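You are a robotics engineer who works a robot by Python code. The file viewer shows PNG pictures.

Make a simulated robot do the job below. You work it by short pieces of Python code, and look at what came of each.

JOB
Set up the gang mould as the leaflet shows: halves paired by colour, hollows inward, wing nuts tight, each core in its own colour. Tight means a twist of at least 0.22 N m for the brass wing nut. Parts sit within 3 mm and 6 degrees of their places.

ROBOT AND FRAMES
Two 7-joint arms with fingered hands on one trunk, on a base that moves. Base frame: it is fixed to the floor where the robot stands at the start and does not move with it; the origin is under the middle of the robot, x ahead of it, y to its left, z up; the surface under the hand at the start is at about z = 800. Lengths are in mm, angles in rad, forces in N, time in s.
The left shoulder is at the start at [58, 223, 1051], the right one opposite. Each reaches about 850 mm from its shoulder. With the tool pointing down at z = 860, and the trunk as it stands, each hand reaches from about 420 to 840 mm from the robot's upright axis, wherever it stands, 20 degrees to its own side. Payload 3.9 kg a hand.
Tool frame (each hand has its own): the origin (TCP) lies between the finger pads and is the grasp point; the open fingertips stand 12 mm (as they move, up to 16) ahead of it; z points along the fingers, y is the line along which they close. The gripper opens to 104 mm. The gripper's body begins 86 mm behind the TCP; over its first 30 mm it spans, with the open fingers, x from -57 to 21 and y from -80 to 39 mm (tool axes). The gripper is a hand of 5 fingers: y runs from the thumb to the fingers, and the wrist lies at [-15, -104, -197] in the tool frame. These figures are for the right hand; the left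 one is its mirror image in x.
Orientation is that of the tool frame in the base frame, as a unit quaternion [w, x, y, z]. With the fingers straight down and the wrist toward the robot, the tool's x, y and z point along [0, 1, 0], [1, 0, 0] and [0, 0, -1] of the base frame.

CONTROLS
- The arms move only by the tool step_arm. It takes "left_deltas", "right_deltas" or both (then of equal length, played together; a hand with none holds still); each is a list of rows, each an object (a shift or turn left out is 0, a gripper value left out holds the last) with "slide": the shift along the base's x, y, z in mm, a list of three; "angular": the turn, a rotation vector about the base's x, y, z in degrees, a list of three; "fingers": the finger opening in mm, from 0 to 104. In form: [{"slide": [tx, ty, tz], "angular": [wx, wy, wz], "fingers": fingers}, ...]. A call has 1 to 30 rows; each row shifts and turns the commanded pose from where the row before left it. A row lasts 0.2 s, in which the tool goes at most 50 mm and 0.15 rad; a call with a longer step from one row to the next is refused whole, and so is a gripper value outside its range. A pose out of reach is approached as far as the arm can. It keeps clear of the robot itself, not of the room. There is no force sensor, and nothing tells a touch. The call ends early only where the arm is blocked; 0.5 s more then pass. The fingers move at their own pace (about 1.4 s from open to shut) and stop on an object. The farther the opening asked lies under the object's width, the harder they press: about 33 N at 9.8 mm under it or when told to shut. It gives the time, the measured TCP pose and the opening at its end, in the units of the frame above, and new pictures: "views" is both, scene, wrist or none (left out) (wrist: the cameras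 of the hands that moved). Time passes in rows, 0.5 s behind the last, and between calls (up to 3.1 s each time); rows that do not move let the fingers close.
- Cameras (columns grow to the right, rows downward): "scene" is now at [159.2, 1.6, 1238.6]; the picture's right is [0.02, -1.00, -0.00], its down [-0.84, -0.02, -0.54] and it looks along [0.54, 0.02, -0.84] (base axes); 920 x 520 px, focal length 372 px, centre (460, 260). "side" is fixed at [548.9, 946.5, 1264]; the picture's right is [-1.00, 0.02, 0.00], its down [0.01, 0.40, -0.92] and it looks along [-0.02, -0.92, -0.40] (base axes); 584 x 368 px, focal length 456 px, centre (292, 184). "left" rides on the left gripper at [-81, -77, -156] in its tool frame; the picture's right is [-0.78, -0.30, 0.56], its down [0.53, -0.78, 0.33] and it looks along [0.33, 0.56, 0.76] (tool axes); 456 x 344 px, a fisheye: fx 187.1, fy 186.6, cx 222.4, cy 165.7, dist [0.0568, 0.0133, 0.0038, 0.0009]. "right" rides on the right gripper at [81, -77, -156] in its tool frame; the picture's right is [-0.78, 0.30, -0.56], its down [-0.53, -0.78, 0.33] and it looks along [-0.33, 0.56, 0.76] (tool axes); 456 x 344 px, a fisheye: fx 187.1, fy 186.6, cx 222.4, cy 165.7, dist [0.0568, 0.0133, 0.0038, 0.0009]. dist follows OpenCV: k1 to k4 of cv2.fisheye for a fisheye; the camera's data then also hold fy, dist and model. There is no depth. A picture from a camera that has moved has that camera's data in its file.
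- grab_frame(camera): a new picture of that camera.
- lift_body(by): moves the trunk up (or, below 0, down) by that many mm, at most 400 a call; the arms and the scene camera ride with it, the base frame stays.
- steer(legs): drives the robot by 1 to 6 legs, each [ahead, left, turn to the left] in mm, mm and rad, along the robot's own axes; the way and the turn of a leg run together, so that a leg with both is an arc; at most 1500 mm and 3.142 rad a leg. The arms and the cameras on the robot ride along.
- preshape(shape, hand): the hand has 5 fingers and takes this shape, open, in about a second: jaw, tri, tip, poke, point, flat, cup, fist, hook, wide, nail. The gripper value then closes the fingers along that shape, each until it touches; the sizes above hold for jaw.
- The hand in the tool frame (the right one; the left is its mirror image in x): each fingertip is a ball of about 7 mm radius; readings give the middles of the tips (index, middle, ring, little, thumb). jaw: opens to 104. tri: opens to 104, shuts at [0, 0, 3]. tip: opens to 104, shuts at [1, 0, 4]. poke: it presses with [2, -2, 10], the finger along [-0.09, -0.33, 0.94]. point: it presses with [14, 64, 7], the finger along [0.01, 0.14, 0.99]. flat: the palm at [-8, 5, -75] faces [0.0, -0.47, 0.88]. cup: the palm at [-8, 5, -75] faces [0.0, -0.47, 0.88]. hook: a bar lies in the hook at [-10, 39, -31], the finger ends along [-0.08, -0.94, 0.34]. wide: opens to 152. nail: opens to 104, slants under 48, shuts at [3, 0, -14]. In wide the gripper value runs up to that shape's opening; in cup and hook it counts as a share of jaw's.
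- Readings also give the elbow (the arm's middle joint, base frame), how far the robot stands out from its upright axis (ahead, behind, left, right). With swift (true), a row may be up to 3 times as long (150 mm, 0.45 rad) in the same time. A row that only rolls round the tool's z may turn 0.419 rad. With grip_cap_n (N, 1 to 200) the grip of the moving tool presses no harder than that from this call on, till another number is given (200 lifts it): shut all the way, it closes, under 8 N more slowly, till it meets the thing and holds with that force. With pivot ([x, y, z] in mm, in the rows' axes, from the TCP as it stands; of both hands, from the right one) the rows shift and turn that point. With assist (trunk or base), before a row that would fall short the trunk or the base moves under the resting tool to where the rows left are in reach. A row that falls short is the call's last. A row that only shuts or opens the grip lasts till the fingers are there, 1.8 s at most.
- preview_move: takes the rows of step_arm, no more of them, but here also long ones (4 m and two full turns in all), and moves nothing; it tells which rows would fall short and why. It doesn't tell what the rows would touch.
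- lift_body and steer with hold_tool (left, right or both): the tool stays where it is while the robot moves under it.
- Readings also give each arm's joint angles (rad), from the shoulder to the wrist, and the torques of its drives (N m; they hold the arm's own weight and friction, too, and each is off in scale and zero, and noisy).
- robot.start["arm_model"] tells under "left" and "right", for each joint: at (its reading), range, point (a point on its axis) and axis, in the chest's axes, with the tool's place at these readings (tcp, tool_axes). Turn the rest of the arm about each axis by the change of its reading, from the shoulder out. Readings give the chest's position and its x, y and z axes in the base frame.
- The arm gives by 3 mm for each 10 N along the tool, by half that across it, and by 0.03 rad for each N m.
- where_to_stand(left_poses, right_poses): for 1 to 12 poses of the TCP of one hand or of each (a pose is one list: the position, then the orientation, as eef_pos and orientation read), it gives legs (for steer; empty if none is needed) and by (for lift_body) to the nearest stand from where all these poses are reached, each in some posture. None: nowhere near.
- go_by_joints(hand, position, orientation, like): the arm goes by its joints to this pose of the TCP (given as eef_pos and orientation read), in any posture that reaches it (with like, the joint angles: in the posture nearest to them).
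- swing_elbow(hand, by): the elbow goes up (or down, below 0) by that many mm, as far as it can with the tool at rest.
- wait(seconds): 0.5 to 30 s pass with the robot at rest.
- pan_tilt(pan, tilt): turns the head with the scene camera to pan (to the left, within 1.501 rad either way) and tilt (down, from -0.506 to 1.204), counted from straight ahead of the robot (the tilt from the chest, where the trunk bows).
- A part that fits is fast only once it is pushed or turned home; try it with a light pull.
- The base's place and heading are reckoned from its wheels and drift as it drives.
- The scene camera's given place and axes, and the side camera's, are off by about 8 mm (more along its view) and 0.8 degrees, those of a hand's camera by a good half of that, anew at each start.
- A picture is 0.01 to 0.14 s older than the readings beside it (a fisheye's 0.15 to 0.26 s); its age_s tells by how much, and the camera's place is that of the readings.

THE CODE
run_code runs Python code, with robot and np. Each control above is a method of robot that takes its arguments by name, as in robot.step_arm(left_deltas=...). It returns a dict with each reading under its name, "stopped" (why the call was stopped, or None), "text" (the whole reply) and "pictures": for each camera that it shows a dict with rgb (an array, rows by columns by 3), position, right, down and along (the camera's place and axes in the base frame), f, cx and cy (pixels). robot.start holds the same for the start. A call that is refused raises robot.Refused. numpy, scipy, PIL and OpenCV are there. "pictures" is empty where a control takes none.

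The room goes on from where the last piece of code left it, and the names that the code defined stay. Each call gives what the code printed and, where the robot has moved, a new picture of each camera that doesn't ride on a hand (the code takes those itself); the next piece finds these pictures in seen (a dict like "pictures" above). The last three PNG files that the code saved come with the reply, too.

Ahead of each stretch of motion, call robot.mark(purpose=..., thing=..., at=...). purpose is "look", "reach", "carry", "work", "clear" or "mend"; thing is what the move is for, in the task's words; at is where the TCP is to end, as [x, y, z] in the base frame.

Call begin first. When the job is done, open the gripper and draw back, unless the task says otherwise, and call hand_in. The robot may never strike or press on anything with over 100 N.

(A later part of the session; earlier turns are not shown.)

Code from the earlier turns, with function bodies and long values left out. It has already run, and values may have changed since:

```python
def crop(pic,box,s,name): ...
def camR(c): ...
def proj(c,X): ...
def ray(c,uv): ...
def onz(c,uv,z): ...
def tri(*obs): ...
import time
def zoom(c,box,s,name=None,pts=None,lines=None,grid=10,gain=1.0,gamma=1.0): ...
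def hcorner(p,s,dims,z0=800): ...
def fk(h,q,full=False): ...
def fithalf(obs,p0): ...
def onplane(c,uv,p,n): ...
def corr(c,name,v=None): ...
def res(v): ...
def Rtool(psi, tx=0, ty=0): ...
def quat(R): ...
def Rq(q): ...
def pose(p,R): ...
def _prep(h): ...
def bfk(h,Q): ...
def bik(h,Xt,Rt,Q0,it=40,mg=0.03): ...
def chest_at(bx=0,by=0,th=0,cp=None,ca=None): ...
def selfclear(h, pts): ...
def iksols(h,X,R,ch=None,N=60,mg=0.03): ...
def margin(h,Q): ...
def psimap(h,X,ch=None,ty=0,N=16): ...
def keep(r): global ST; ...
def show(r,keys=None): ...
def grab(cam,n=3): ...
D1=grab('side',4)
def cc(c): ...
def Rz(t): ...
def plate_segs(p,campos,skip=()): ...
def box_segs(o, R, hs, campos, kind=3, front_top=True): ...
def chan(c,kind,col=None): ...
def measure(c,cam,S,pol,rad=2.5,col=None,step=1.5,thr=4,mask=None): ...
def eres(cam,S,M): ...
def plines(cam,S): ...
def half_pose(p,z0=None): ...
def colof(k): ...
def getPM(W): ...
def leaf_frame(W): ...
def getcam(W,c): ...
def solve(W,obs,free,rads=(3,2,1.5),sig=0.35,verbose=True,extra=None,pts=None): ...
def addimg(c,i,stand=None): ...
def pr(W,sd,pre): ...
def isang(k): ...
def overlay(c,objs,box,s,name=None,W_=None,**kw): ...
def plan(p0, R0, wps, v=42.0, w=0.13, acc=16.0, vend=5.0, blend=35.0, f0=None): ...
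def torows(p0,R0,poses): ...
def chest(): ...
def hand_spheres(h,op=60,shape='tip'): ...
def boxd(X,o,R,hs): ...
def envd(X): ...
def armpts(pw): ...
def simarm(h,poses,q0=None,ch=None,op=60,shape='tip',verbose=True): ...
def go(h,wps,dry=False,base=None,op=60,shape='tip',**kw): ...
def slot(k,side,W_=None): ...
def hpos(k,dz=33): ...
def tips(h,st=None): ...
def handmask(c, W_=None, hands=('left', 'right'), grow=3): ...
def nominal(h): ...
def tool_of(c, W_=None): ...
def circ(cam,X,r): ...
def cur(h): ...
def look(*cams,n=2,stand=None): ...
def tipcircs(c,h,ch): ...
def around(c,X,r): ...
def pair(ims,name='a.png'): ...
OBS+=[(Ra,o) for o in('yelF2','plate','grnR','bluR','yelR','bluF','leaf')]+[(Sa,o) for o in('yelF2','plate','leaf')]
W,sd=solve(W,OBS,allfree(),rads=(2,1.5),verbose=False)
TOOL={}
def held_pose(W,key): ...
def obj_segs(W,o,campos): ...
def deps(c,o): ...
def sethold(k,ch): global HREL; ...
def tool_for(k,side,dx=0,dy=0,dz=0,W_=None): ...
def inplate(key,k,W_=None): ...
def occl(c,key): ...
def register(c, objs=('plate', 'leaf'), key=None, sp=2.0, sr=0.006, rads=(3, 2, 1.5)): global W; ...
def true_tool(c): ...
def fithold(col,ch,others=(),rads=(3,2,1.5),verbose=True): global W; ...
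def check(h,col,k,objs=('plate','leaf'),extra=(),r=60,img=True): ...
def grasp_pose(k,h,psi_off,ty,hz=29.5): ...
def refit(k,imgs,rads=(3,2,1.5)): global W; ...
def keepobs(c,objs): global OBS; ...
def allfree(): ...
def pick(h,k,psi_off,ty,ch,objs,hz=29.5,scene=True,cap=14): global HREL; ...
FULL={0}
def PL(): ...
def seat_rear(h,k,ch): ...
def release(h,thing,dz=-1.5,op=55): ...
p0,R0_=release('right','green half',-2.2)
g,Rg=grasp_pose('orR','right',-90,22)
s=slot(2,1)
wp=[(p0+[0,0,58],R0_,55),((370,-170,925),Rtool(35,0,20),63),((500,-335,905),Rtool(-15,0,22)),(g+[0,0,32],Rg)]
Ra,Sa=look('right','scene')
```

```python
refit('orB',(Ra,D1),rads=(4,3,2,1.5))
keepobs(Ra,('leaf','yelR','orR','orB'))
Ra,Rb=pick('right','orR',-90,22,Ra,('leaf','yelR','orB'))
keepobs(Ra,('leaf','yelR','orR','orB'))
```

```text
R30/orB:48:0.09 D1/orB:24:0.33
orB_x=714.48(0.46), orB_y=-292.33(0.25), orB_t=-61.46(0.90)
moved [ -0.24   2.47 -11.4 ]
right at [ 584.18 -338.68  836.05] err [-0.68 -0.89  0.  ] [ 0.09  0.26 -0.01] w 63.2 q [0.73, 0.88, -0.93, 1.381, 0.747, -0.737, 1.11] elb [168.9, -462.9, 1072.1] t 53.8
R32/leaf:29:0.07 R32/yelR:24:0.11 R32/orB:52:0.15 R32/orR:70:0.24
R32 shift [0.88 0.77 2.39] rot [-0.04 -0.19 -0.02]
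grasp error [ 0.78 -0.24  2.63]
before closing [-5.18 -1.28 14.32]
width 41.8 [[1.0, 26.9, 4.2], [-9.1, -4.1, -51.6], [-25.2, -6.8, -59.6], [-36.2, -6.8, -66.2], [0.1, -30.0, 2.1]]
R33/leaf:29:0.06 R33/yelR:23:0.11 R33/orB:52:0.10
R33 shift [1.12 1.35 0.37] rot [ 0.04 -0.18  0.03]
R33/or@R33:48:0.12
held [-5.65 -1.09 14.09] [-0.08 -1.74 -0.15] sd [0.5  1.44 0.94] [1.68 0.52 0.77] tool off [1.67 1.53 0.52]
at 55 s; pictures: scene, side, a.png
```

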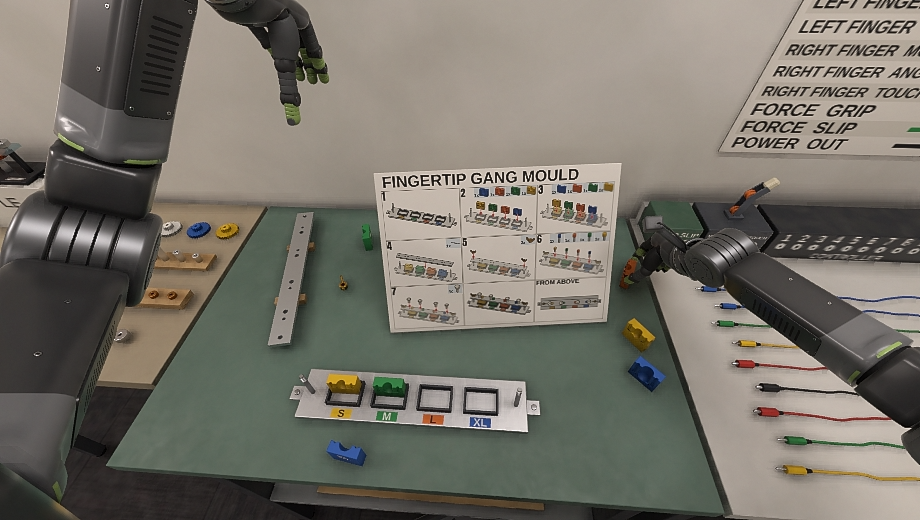

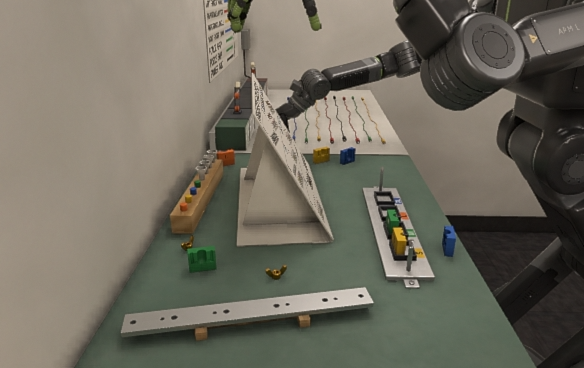

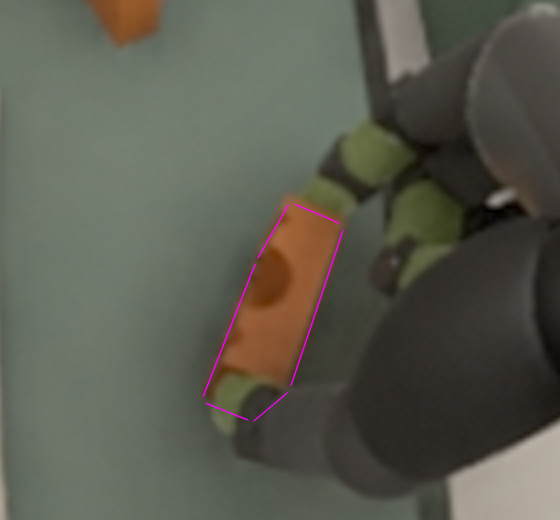

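```python
def handmask(c,hands=('left','right'),grow=2):
    st=c['st'];Cs=[];rs=[]
    cp,ca=np.array(st['chest position']),np.array(st['chest axes']).T
    for h in hands:
        C,r=hand_spheres(h,st[h+'_width']+2,st[h+'_shape']);R=Rq(st[h+'_orientation']);r=r.copy()
        r[9]=6.5;r[12]=3;r[13]=6
        if c['name']==h: k=[i for i in range(len(r)) if i not in(3,4)];C=C[k];r=r[k]*np.where(r[k]>30,.85,1)
        Cs.append(C@R.T+st[h+'_eef_pos']);rs.append(r+grow)
        pw=bfk(h,np.array([st[h+'_joint angles']]))[2][0]@ca.T+cp;X,ra=armpts(pw);Cs.append(X);rs.append(ra)
    C=np.vstack(Cs);r=np.concatenate(rs);o=c['position']
    def m(X,U):
        d=X-o;L=np.linalg.norm(d,axis=1);d=d/L[:,None];t=np.clip(d@(C-o).T,0,L[:,None])
        return (np.linalg.norm(o+d[:,None]*t[...,None]-C,axis=2)>r).all(1)
    return m
Rb['mask']=handmask(Rb);fithold('or',Rb)
p,R=tool_for(2,1,-1.8,0,17);p0,R0_=true_tool(Rb)
robot.mark(purpose='carry',thing='orange half',at=[float(a) for a in tool_for(2,1)[0]])
go('right',[(p0+[0,0,55],R0_),((470,-350,918),Rtool(-10,0,22)),((350,-170,932),Rtool(45,0,22)),(p+[0,-12,55],R),(p,R)],base=(p0,R0_),blend=45)
Ra,bt=check('right','or',2,(PL(),'leaf'),('scene',))
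```

```text
R33/or@R33:65:0.15
held [-5.39  0.26 13.64] [ 0.23 -1.65 -0.2 ] sd [0.47 0.68 0.87] [1.6  0.48 0.63] tool off [1.67 1.53 0.52]
right at [321.63  55.24 865.35] err [-2.36  0.06  0.53] [-0.15 -0.01 -0.04] w 40.7 q [0.885, 0.367, -1.243, 1.639, 1.484, -1.157, -0.358] elb [257.4, -323.2, 1033.9] t 60.9
R34/('plate', (0, 1)):461:0.16 R34/leaf:20:0.12
R34 shift [-0.01 -0.73  0.94] rot [-0.09 -0.14 -0.27]
S35/('plate', (0, 1)):354:0.17 S35/leaf:109:0.15
S35 shift [ 0.13 -0.46  0.18] rot [0.04 0.   0.  ]
R34/or@R34:63:0.13 S35/or@R34:50:0.15
held [-6.16  0.12 13.78] [0.24 1.3  0.45] sd [0.39 0.5  0.6 ] [1.32 0.41 0.56] tool off [ 0.78 -1.1   0.9 ]
bottom in pocket frame [ 6.71 -1.41 18.06] tilt x,y [-3.12  0.24] yaw 0.4
at 61 s; pictures: scene, side, a.png
```

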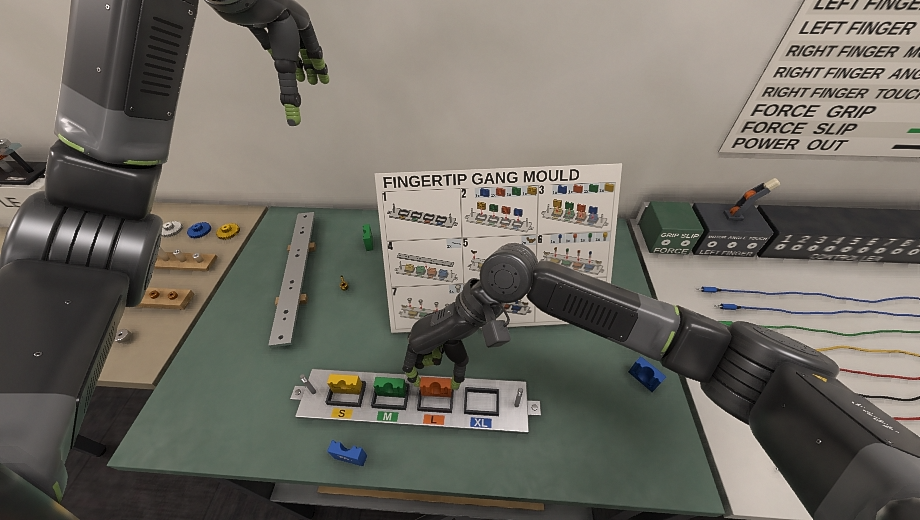

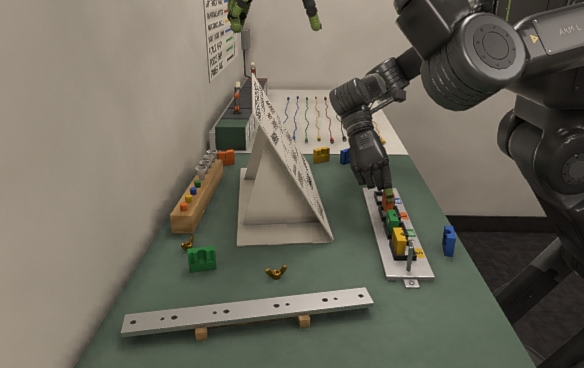

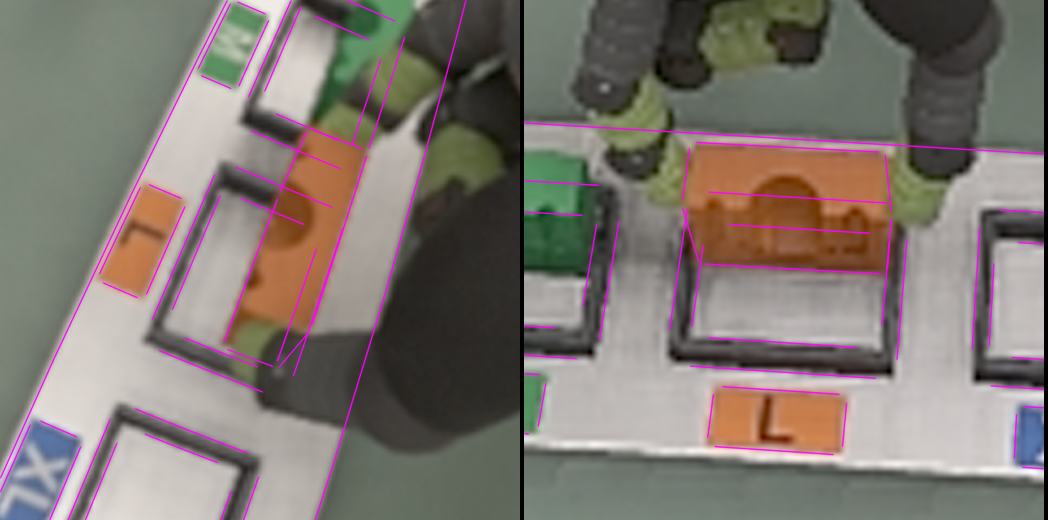

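```python
keepobs(Ra,(PL(),'leaf'))
def seat_rear(h,k,ch):
    go(h,[tool_for(k,1,-1.8,0,13.5),tool_for(k,1,-1.2,0,4),tool_for(k,1,0.4,0,-1.8)],base=TOOL[ch['id']],v=6,acc=4,vend=2,blend=2)
seat_rear('right',2,Ra)
Ra,bt=check('right','or',2,(PL(),'leaf'),('scene',))
```

```text
right at [326.    56.84 845.9 ] err [-0.29  1.65 -0.55] [-0.12  0.04  0.35] w 40.8 q [0.859, 0.337, -1.239, 1.541, 1.524, -1.159, -0.422] elb [251.3, -311.9, 1028.4] t 62.2
R36/('plate', (0, 1)):480:0.17 R36/leaf:19:0.14
R36 shift [-2.23 -0.86  2.52] rot [ 0.03 -0.13  0.01]
S37/('plate', (0, 1)):355:0.16 S37/leaf:112:0.14
S37 shift [ 0.1  -0.38  0.23] rot [0.04 0.01 0.  ]
R36/or@R36:61:0.25 S37/or@R36:50:0.25
held [-5.9   0.49 13.72] [ 0.05 -0.06 -0.17] sd [0.38 0.42 0.56] [1.23 0.49 0.66] tool off [-1.85 -0.78  2.6 ]
bottom in pocket frame [5.77 1.14 0.41] tilt x,y [ 1.27 -0.1 ] yaw -0.3
at 62 s; pictures: scene, side, a.png
```

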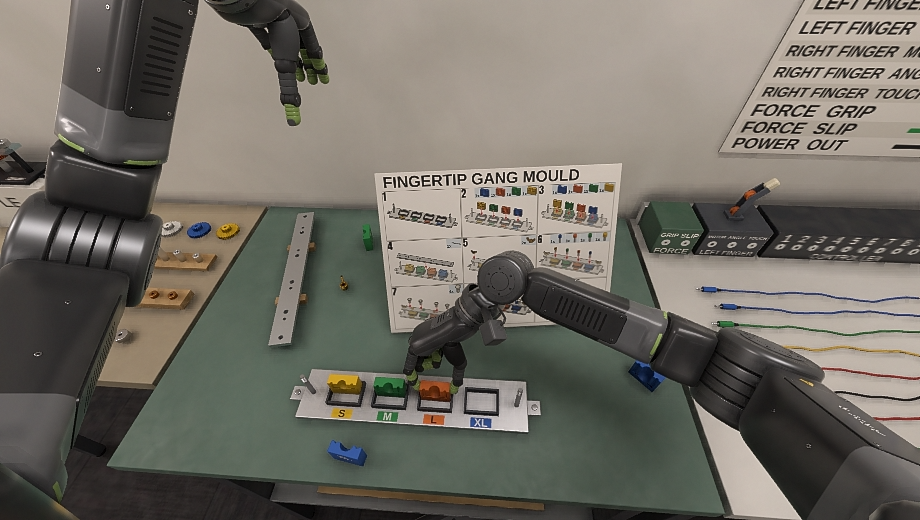

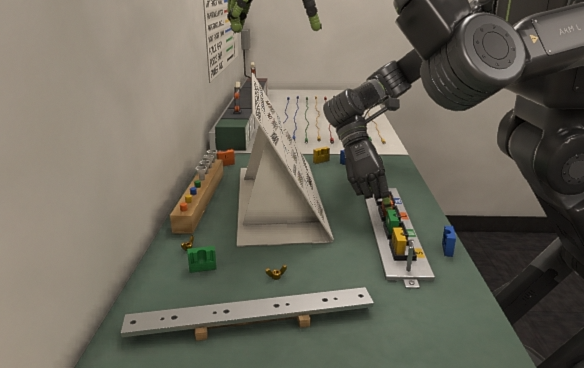

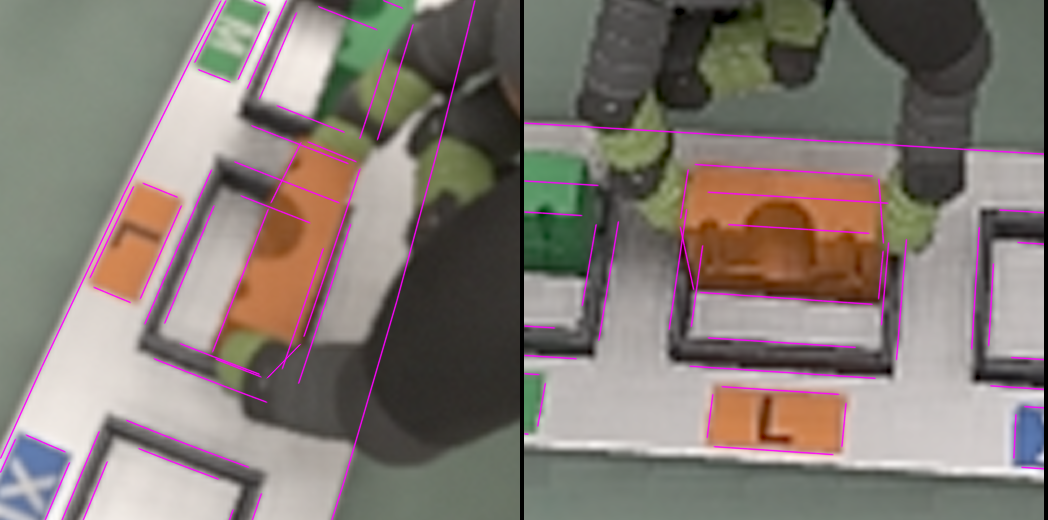

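```python
robot.mark(purpose='carry',thing='orange half',at=[float(a) for a in tool_for(2,1)[0]])
keep(robot.step_arm(right_deltas=[{'slide':[1.2,-0.6,1.5]},{'slide':[1.8,-0.2,0.3]},{'slide':[0.2,0,-0.8]}]))
Ra,bt=check('right','or',2,(PL(),'leaf'),('scene',))
```

```text
R38/('plate', (0, 1)):490:0.17 R38/leaf:19:0.05
R38 shift [-0.84  0.86  1.63] rot [ 0.04 -0.1   0.02]
S39/('plate', (0, 1)):363:0.18 S39/leaf:111:0.15
S39 shift [ 0.08 -0.26  0.23] rot [ 0.03  0.01 -0.01]
R38/or@R38:65:0.10 S39/or@R38:50:0.15
held [-4.79  0.44 13.34] [0.28 0.06 0.77] sd [0.34 0.43 0.54] [1.26 0.41 0.55] tool off [-0.56  1.    1.71]
bottom in pocket frame [ 8.64  0.61 -0.36] tilt x,y [1.07 0.04] yaw 0.6
at 64 s; pictures: scene, side, a.png
```

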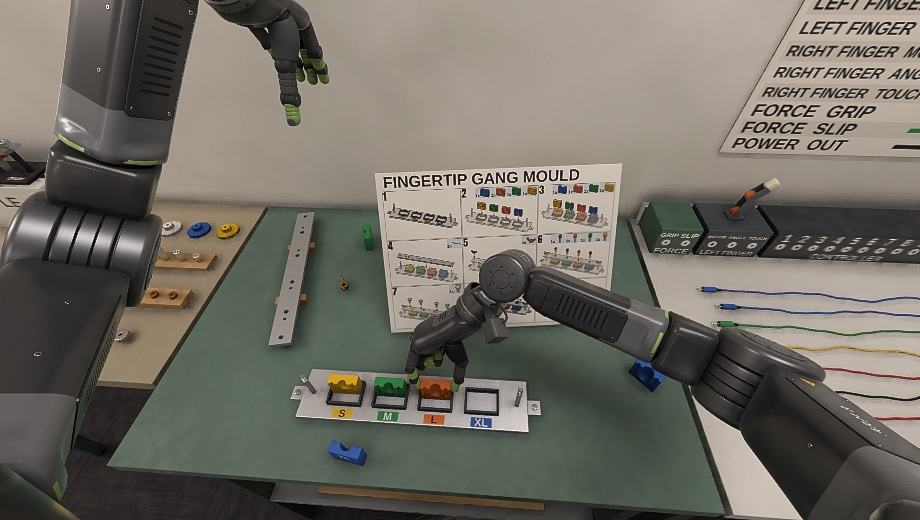

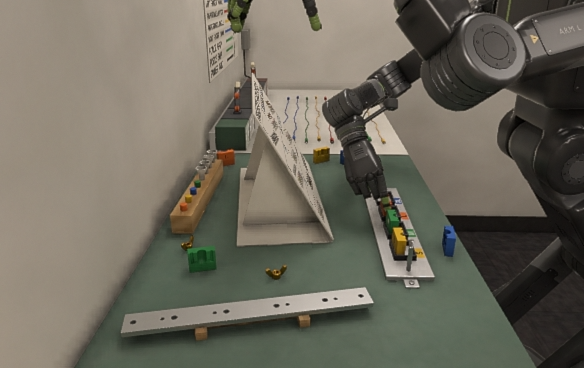

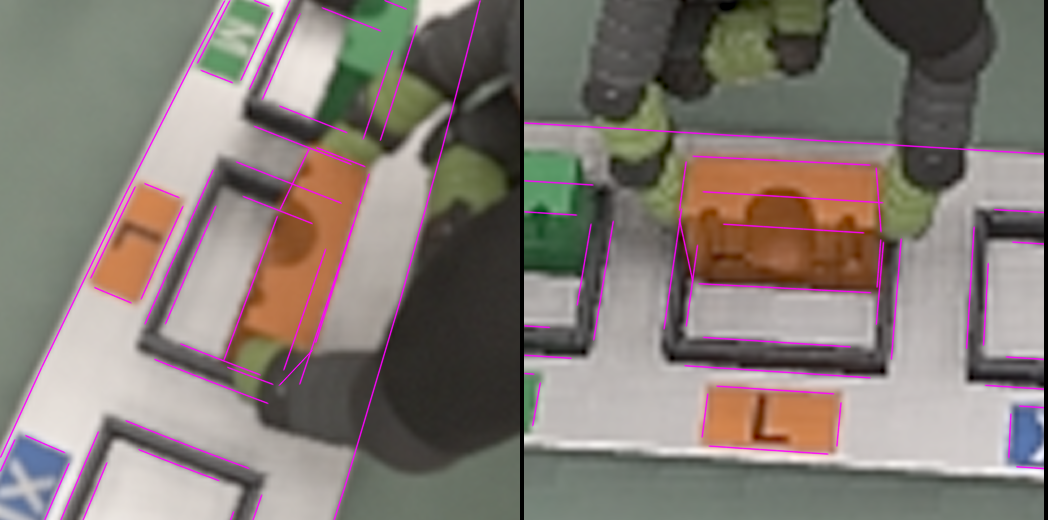

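```python
p0,R0_=release('right','orange half',0);FULL.add(2)
g,Rg=grasp_pose('bluR','right',-90,15)
robot.mark(purpose='reach',thing='blue half',at=[float(a) for a in g])
go('right',[(p0+[0,0,62],R0_,55),((345,-215,912),Rtool(50,0,15),63),(g+[0,0,32],Rg)],f0=55,blend=40)
Ra,Sa=look('right','scene')
register(Ra,('leaf','yelR',PL()));register(Sa,(PL(),'leaf','bluF'))
refit('bluR',(Ra,Sa))
pair([overlay(Ra,['bluR','yelR','leaf'],(0,0,456,344),1.6,grid=0,gamma=.7),overlay(Sa,[],(310,355,480,440),5,grid=0,gamma=.7)])
```

```text
right at [ 361.48 -302.73  867.48] err [-0.49  1.48 -0.63] [ 0.3  -0.02  0.08] w 63.7 q [0.536, 1.356, -0.967, 1.864, 1.787, -0.672, -0.429] elb [66.1, -540.6, 1163.1] t 69.4
R40/leaf:47:0.08 R40/yelR:8:0.31 R40/('plate', (0, 1, 2)):208:0.16
R40 shift [ 0.93 -1.93  0.46] rot [-0.11 -0.08 -0.03]
S41/('plate', (0, 1, 2)):307:0.17 S41/leaf:120:0.13 S41/bluF:43:0.09
S41 shift [-0.08 -0.17  0.07] rot [ 0.03 -0.01 -0.01]
R40/bluR:64:0.12 S41/bluR:63:0.12
bluR_x=361.75(0.23), bluR_y=-304.58(0.20), bluR_t=129.29(0.63)
moved [ 0.35 -0.26 -0.06]
at 69 s; pictures: scene, side, a.png
```

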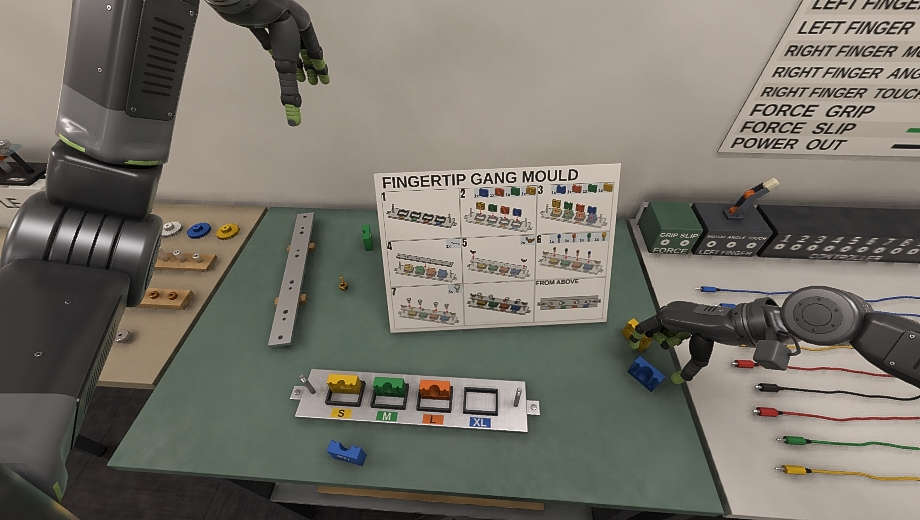

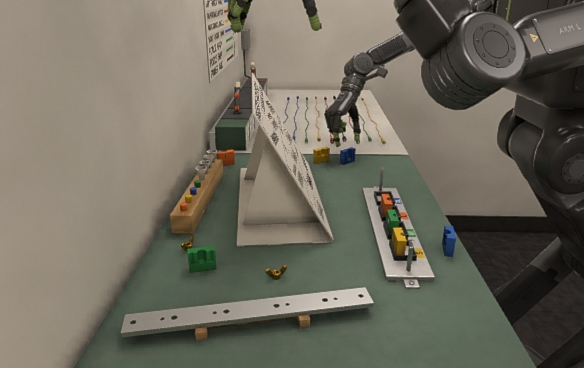

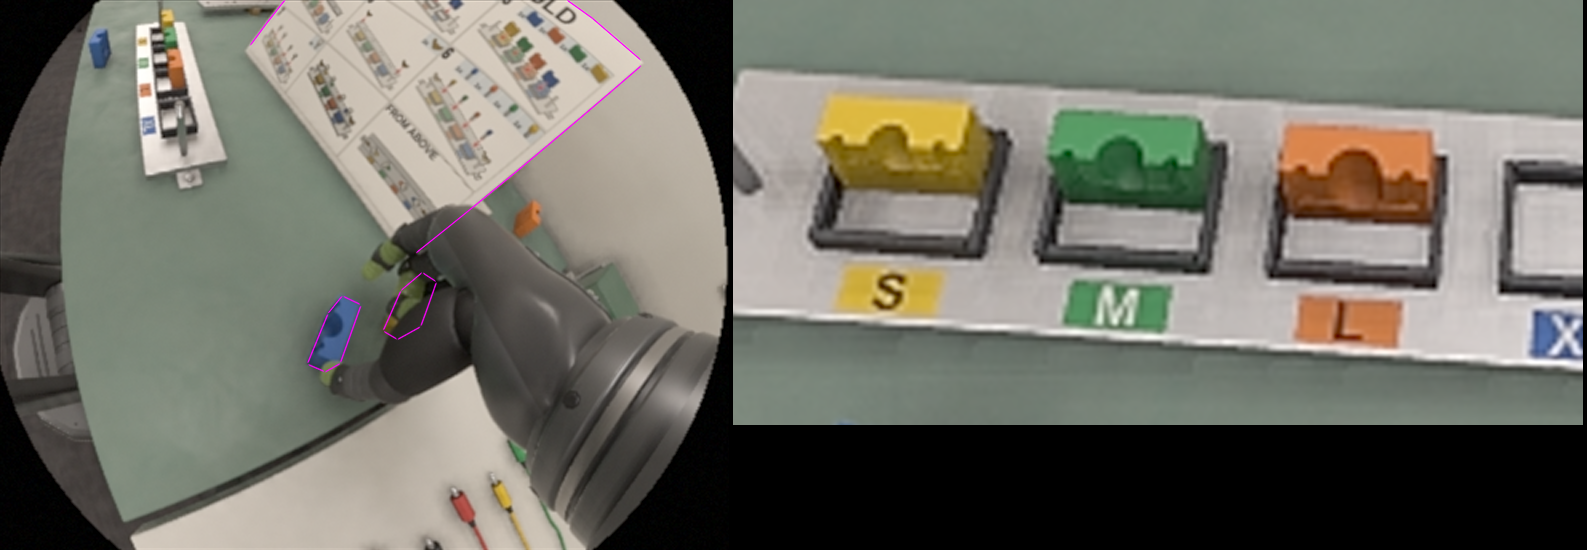

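```python
keepobs(Ra,('leaf','bluR',PL(),'bluF'))
Ra,Rb=pick('right','bluR',-90,15,Ra,('leaf',PL()))
keepobs(Ra,('leaf','bluR',PL()))
assert 39<ST['right_width']<45
p,R=tool_for(3,1,-1.8,0,17);p0,R0_=true_tool(Rb)
robot.mark(purpose='carry',thing='blue half',at=[float(a) for a in tool_for(3,1)[0]])
go('right',[(p0+[0,0,65],R0_),((335,-150,930),Rtool(65,0,15)),(p+[0,0,60],R),(p,R)],base=(p0,R0_),blend=30)
Ra,bt=check('right','blu',3,(PL(),'leaf'),('scene',))
```

```text
right at [ 360.85 -301.96  836.12] err [-1.46  2.52  0.01] [-0.03  0.08  0.19] w 63.7 q [0.499, 1.306, -0.988, 1.81, 1.759, -0.635, -0.463] elb [69.2, -536.2, 1147.7] t 70.6
R42/leaf:34:0.12 R42/('plate', (0, 1, 2)):195:0.16 R42/bluR:73:0.12
R42 shift [ 1.11 -0.88  2.55] rot [-0.08 -0.13  0.  ]
grasp error [0.04 1.44 2.72]
before closing [-4.73 -1.44 14.63]
width 41.2 [[0.2, 27.1, 3.9], [-8.4, -4.3, -53.2], [-24.6, -7.1, -59.8], [-35.2, -7.4, -65.5], [-0.1, -30.2, 2.6]]
R43/leaf:34:0.15 R43/('plate', (0, 1, 2)):190:0.16
R43 shift [ 0.67 -0.16 -0.33] rot [-0.16 -0.07 -0.04]
R43/blu@R43:61:0.12
held [-4.62  0.63 13.99] [ 0.41 -0.89  0.57] sd [0.46 0.62 0.85] [1.45 0.59 0.74] tool off [ 0.88 -0.68 -0.29]
right at [318.06 -23.34 863.35] err [-0.99 -1.98 -1.49] [ 0.31  0.   -0.21] w 40.6 q [0.829, 0.614, -1.201, 1.85, 1.454, -1.11, -0.424] elb [221.0, -399.8, 1047.9] t 76.2
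R44/('plate', (0, 1, 2)):251:0.16 R44/leaf:31:0.09
R44 shift [-0.57 -0.12  0.66] rot [ 0.05 -0.23 -0.05]
S45/('plate', (0, 1, 2)):247:0.16 S45/leaf:105:0.15
S45 shift [ 0.07 -0.32  0.1 ] rot [ 0.04  0.   -0.01]
R44/blu@R44:60:0.11 S45/blu@R44:56:0.12
held [-4.74 -0.21 13.89] [0.01 1.73 0.73] sd [0.42 0.37 0.7 ] [1.12 0.45 0.65] tool off [ 0.18 -0.01  0.91]
bottom in pocket frame [ 6.87 -2.51 16.52] tilt x,y [-2.83 -0.75] yaw -0.1
at 76 s; pictures: scene, side, a.png
```

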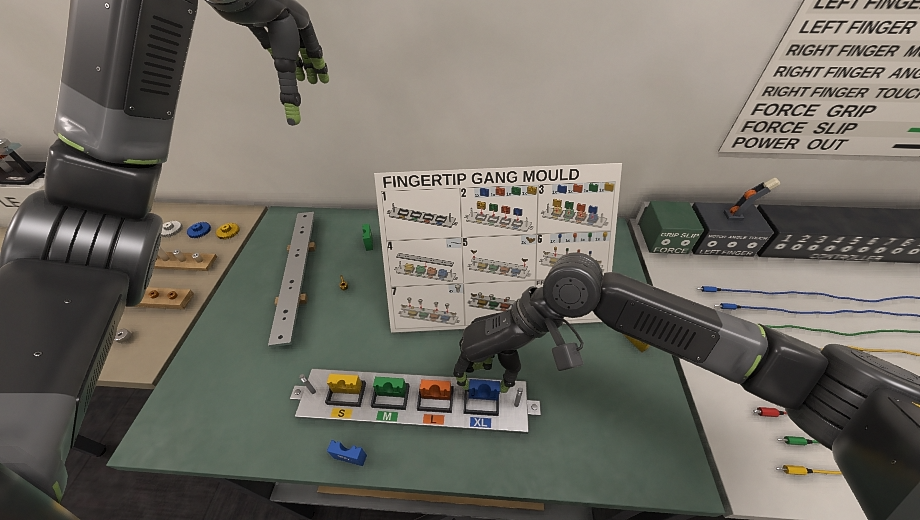

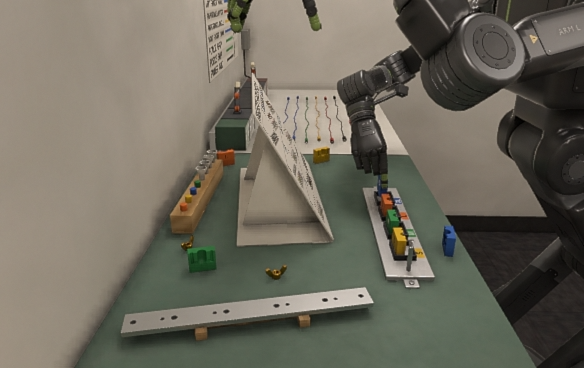

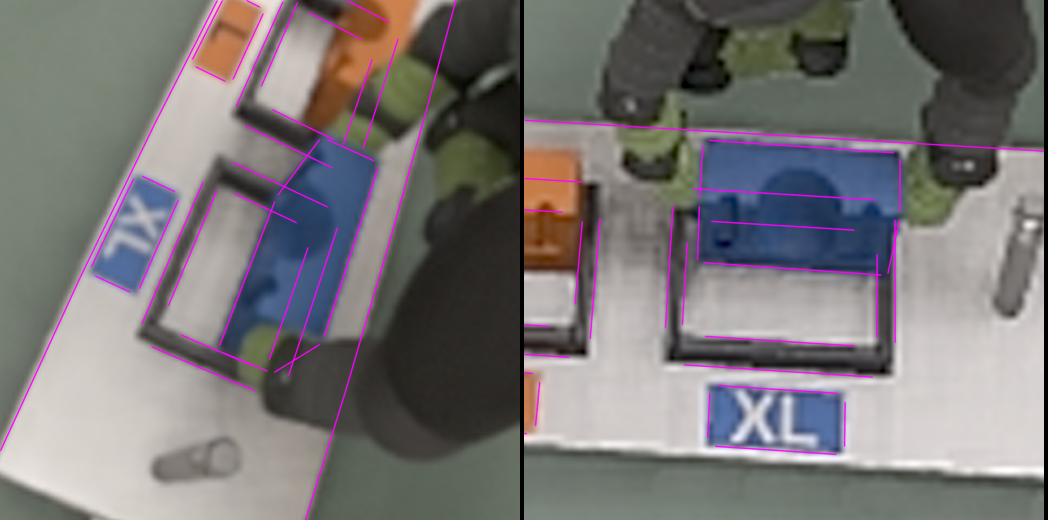

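```python
keepobs(Ra,(PL(),'leaf'))
def seat_rear(h,k,ch):
    go(h,[tool_for(k,1,-1.5,0,14.5),tool_for(k,1,-0.8,0,8),tool_for(k,1,0.8,0,3),tool_for(k,1,0.8,0,-1.5)],base=TOOL[ch['id']],v=5,acc=4,vend=2,blend=2)
seat_rear('right',3,Ra)
Ra,bt=check('right','blu',3,(PL(),'leaf'),('scene',))
```

```text
right at [322.1  -20.71 846.68] err [-0.14 -0.12  0.36] [-0.21  0.4   0.07] w 40.6 q [0.822, 0.574, -1.211, 1.756, 1.491, -1.129, -0.468] elb [224.2, -383.1, 1037.6] t 77.5
R46/('plate', (0, 1, 2)):262:0.16 R46/leaf:30:0.10
R46 shift [-0.59 -1.06  1.32] rot [ 0.08 -0.16  0.04]
S47/('plate', (0, 1, 2)):253:0.15 S47/leaf:107:0.15
S47 shift [ 0.16 -0.35  0.08] rot [ 0.04 -0.   -0.01]
R46/blu@R46:58:0.14 S47/blu@R46:56:0.20
held [-4.76  0.25 13.56] [0.29 2.13 0.53] sd [0.39 0.42 0.62] [1.23 0.47 0.7 ] tool off [-0.16 -0.8   1.53]
bottom in pocket frame [ 8.88 -0.66  0.7 ] tilt x,y [-0.17  0.43] yaw -0.1
at 78 s; pictures: scene, side, a.png
```

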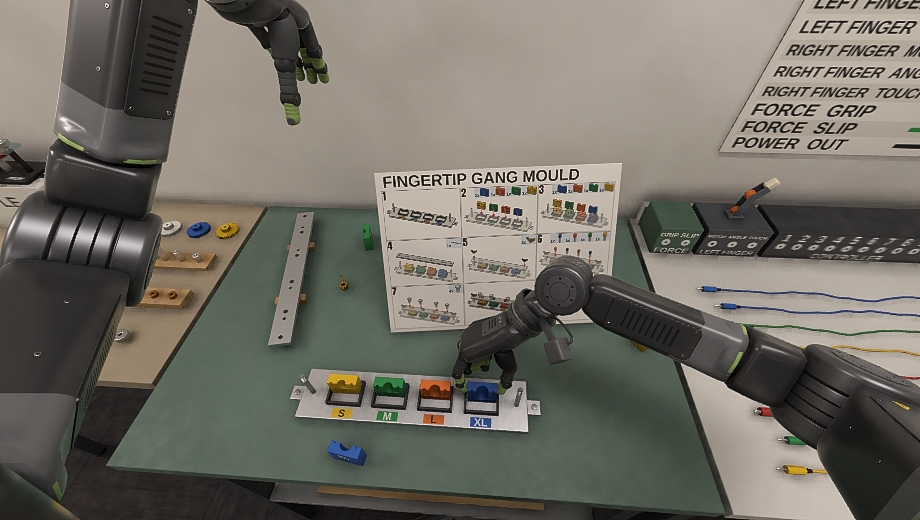

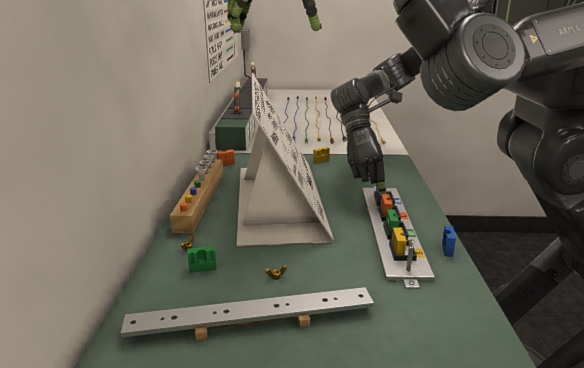

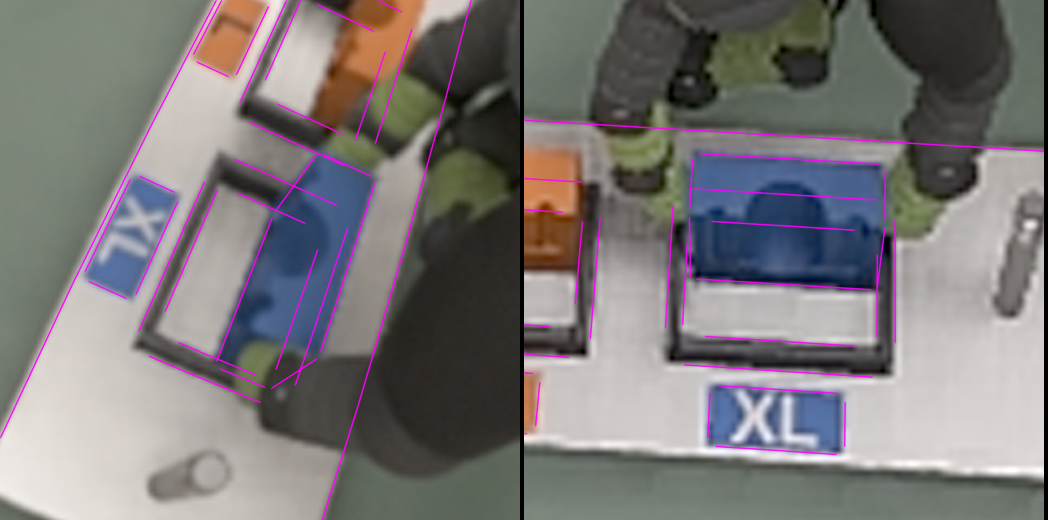

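```python
p0,R0_=release('right','blue half',-0.8);FULL.add(3)
t=time.time();W,sd=solve(W,OBS,allfree(),rads=(1.5,),verbose=False);print(time.time()-t)
pr(W,sd,('p_','zt','hd','yelR','bluF','orB','grnL'));pr(W,sd,('c_r','c_sc'))
g,Rg=grasp_pose('yelR','right',90,20);s=slot(0,-1)
wp=[(p0+[0,0,65],R0_,55),((360,-200,925),Rtool(140,0,20),63),((420,-310,905),Rtool(200,0,20)),(g+[0,0,32],Rg)]
ps=go('right',wp+[(g,Rg),(g+[0,0,50],Rg),((350,-200,930),Rtool(140,0,20)),((300,0,935),Rtool(95,0,18)),(s+[-5,-10,95],Rtool(87,0,20)),(s+[0,0,33],Rtool(87,0,20))],dry=True)
for q,e,pw in simarm('right',ps,verbose=False)[::4]: print(q,pw[3].round(),pw[5].round())
```

```text
9.333969354629517
p_x=319.31(0.65), p_y=93.95(0.64), p_z=813.18(1.61), p_th=-3.15(0.09), p_L=189.56(0.34), p_W=41.37(0.11), p_pitch=76.13(0.13), p_ia=24.71(0.09), p_ib=16.70(0.07), p_t=3.67(0.09), p_h=11.16(0.27), p_hc=10.04(0.25), p_lx=-32.01(0.10), p_la=16.74(0.11), p_lb=7.19(0.07), yelR_x=436.01(0.59), yelR_y=-312.54(0.53), yelR_t=121.90(0.52), bluF_x=230.79(0.75), bluF_y=183.89(0.76), bluF_t=-12.19(0.00), grnL_x=695.92(1.28), grnL_y=238.27(1.17), grnL_t=102.85(1.09), orB_x=711.70(1.07), orB_y=-292.30(0.90), orB_t=-61.69(0.62), zt=803.72(1.62), hd0=15.64(0.10), hd1=47.46(0.14), hd2=40.20(0.21)
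c_scene0=-0.84(0.94), c_scene1=6.61(1.37), c_scene2=-5.72(1.45), c_scene3=0.24(0.11), c_scene4=-0.30(0.11), c_scene5=0.91(0.11), c_right0=-0.10(0.75), c_right1=0.46(0.76), c_right2=0.24(1.36), c_right3=-0.27(0.07), c_right4=-0.06(0.08), c_right5=-0.52(0.08)
sim: rows 50 max err 0.0 end q [ 1.11 -0.06 -1.6   1.22  1.65 -0.87 -0.31] elbow [ 302. -184. 1082.] {('hand', 'leaf'): (24, 21, 9), ('hand', 'gusset'): (51, 21, 0), ('hand', 'table'): (32, 49, 9)}
every row is in reach
[ 0.84  0.58 -1.2   1.78  1.5  -1.15 -0.44] [ 228. -386. 1046.] [ 387. -128. 1048.]
[ 0.97  0.62 -1.15  1.72  1.75 -1.43 -0.74] [ 244. -398. 1079.] [ 430. -159. 1099.]
[ 1.06  0.62 -1.18  1.52  1.85 -1.78 -1.22] [ 256. -399. 1100.] [ 478. -192. 1103.]
[ 1.18  0.6  -1.34  1.39  1.79 -2.01 -1.71] [ 273. -392. 1125.] [ 504. -198. 1100.]
[ 1.35  0.6  -1.66  1.38  1.68 -2.01 -2.22] [ 287. -390. 1167.] [ 504. -192. 1091.]
[ 1.37  0.6  -1.8   1.43  1.4  -1.93 -2.66] [ 287. -392. 1168.] [ 484. -190. 1058.]
[ 1.37  0.59 -1.75  1.42  1.49 -1.98 -2.53] [ 290. -388. 1169.] [ 490. -182. 1073.]
[ 1.33  0.58 -1.62  1.38  1.75 -1.98 -2.05] [ 288. -386. 1159.] [ 503. -183. 1090.]
[ 1.29  0.66 -1.52  1.48  1.96 -1.82 -1.57] [ 273. -407. 1155.] [ 489. -200. 1106.]
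[ 1.25  0.66 -1.47  1.64  2.02 -1.5  -1.09] [ 270. -407. 1144.] [ 453. -167. 1114.]
[ 1.23  0.59 -1.49  1.83  1.86 -1.12 -0.55] [ 279. -389. 1135.] [ 397. -110. 1117.]
[ 1.23  0.21 -1.55  1.6   1.68 -0.95 -0.21] [ 317. -271. 1119.] [ 387.   24. 1099.]
[ 1.12 -0.05 -1.59  1.25  1.65 -0.87 -0.29] [ 305. -187. 1087.] [ 393.   98. 1036.]
at 79 s; pictures: scene, side
```

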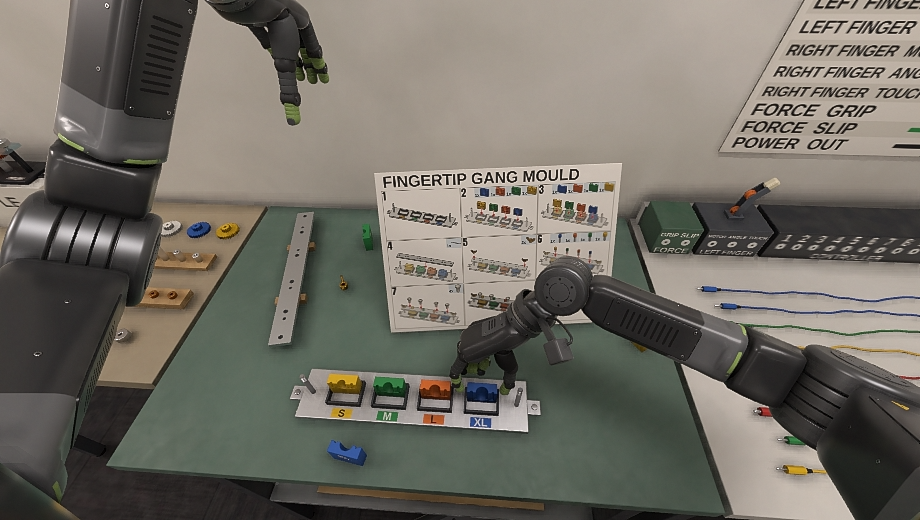

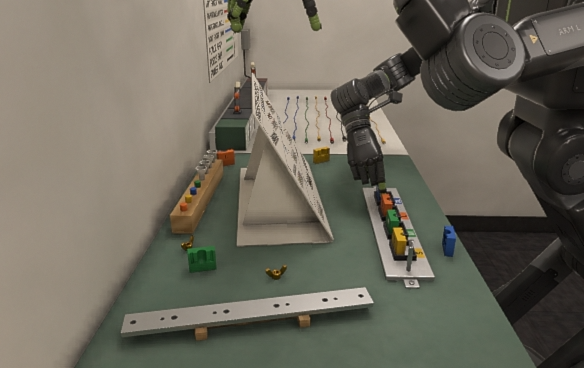

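```python
robot.mark(purpose='reach',thing='second yellow half',at=[float(a) for a in g])
go('right',[(p0+[0,0,65],R0_,55),((345,-200,922),Rtool(140,0,20),63),((405,-305,895),Rtool(200,0,20)),(g+[0,0,32],Rg)],f0=55)
Ra,Sa=look('right','scene')
register(Ra,('leaf',PL()));register(Sa,(PL(),'leaf','bluF'))
refit('yelR',(Ra,Sa))
pair([overlay(Ra,['yelR','leaf','plate'],(0,0,456,344),1.6,grid=0,gamma=.7),overlay(Sa,[],(310,355,520,440),4,grid=0,gamma=.7)])
```

```text
right at [ 437.23 -312.02  869.31] err [1.95 0.3  0.79] [-0.07  0.06  0.03] w 63.9 q [1.503, 0.552, -2.044, 1.424, 1.513, -1.773, -2.681] elb [297.6, -379.8, 1201.8] t 84.4
R48/leaf:10:0.47 R48/('plate', (0, 1, 2, 3)):0:0.00
R48 shift [ 0.51 -1.62 -0.24] rot [-0.13 -0.04 -0.01]
S49/('plate', (0, 1, 2, 3)):199:0.16 S49/leaf:92:0.14 S49/bluF:43:0.11
S49 shift [-0.04 -0.25  0.  ] rot [ 0.05 -0.02 -0.01]
R48/yelR:38:0.16 S49/yelR:13:0.20
yelR_x=434.70(0.44), yelR_y=-312.44(0.33), yelR_t=122.46(0.91)
moved [-1.31  0.09  0.56]
at 84 s; pictures: scene, side, a.png
```

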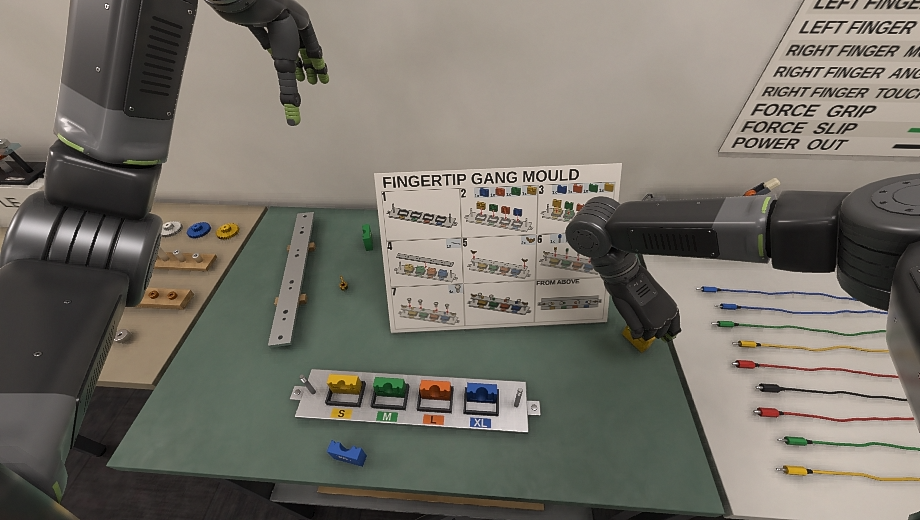

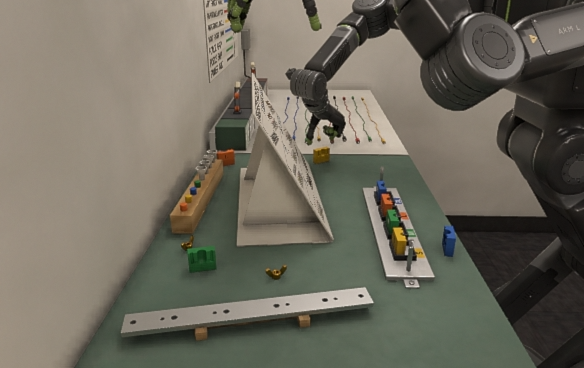

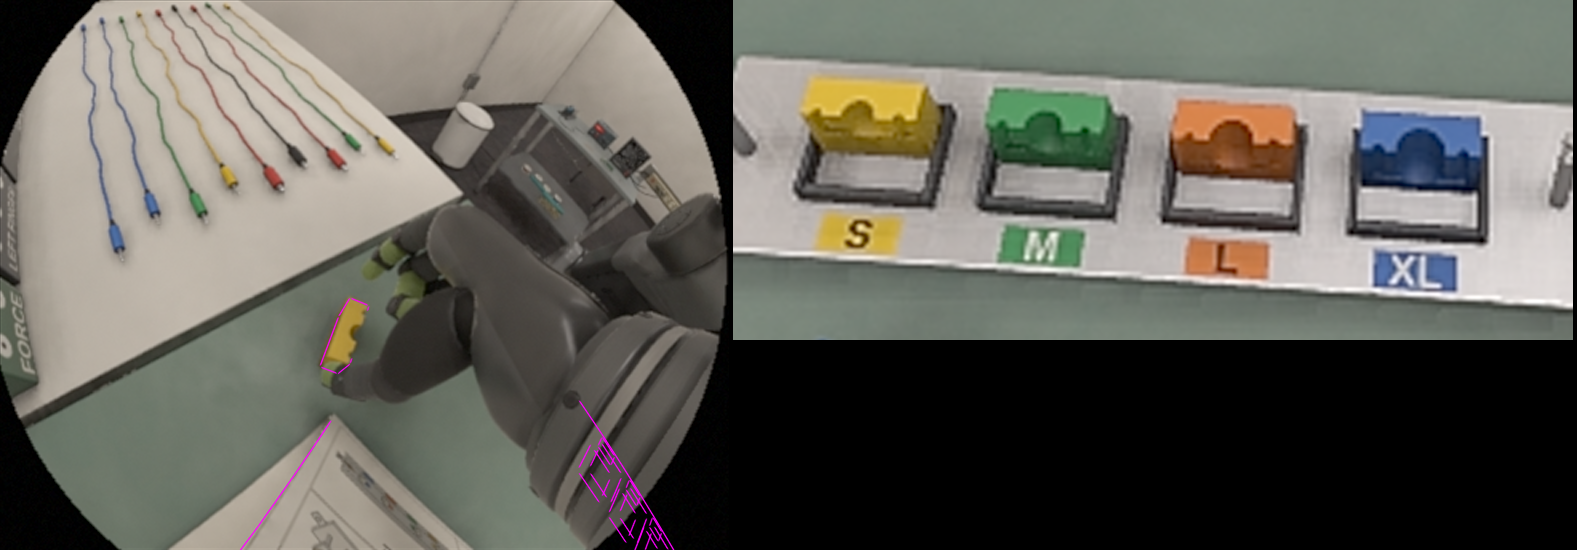

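```python
Ra,Rb=pick('right','yelR',90,20,Ra,('leaf',))
assert 39<ST['right_width']<45
p,R=tool_for(0,-1,-6,0,18);p0,R0_=true_tool(Rb)
robot.mark(purpose='carry',thing='second yellow half',at=[float(a) for a in tool_for(0,-1)[0]])
go('right',[(p0+[0,0,45],R0_),((335,-200,925),Rtool(140,0,20)),((285,-40,930),Rtool(100,0,20)),(p+[-8,-10,48],R),(p,R)],base=(p0,R0_),blend=40)
Ra,bt=check('right','yel',0,(PL(),'leaf','bluF'),('scene',))
```

```text
right at [ 433.84 -310.78  836.72] err [-0.14  1.45  0.2 ] [ 0.3   0.17 -0.17] w 63.9 q [1.436, 0.531, -2.049, 1.384, 1.482, -1.721, -2.683] elb [303.5, -375.5, 1179.5] t 85.6
R50/leaf:16:0.17 R50/yelR:52:0.32
R50 shift [-0.02 -1.03  1.38] rot [-0.04  0.06 -0.07]
grasp error [-0.37  0.38  1.67]
before closing [-3.82 -0.62 13.9 ]
width 41.5 [[0.7, 27.1, 4.0], [-8.4, -4.4, -52.3], [-24.2, -7.7, -59.8], [-35.9, -8.4, -66.1], [0.4, -30.2, 2.7]]
R51/leaf:16:0.15
R51 shift [ 0.53 -1.49 -0.25] rot [ 0.02  0.02 -0.08]
R51/yel@R51:43:0.10
held [-3.16  0.22 13.68] [-0.28 -1.8   0.09] sd [0.55 0.74 0.89] [1.65 1.07 0.88] tool off [ 0.44 -1.31 -0.24]
right at [310.29 212.32 865.35] err [-3.16  3.99  0.18] [0.14 0.15 0.13] w 39.8 q [1.26, -0.058, -1.773, 1.274, 1.873, -0.735, -0.298] elb [320.5, -184.9, 1123.0] t 93.4
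R52/('plate', (0, 1, 2, 3)):150:0.12 R52/leaf:0:0.00 R52/bluF:76:0.22
R52 shift [-0.57 -1.07 -0.5 ] rot [-0.06 -0.17  0.05]
S53/('plate', (0, 1, 2, 3)):182:0.16 S53/leaf:73:0.15 S53/bluF:43:0.12
S53 shift [-0.05 -0.12 -0.19] rot [ 0.05 -0.03 -0.02]
R52/yel@R52:40:0.10 S53/yel@R52:34:0.76
held [-4.88  0.01 13.66] [-0.48 -1.83  0.  ] sd [0.55 0.53 0.78] [1.43 0.95 0.98] tool off [-0.12 -1.24 -0.51]
bottom in pocket frame [-16.01   2.33  17.06] tilt x,y [-0.04  0.12] yaw 0.1
at 93 s; pictures: scene, side, a.png
```

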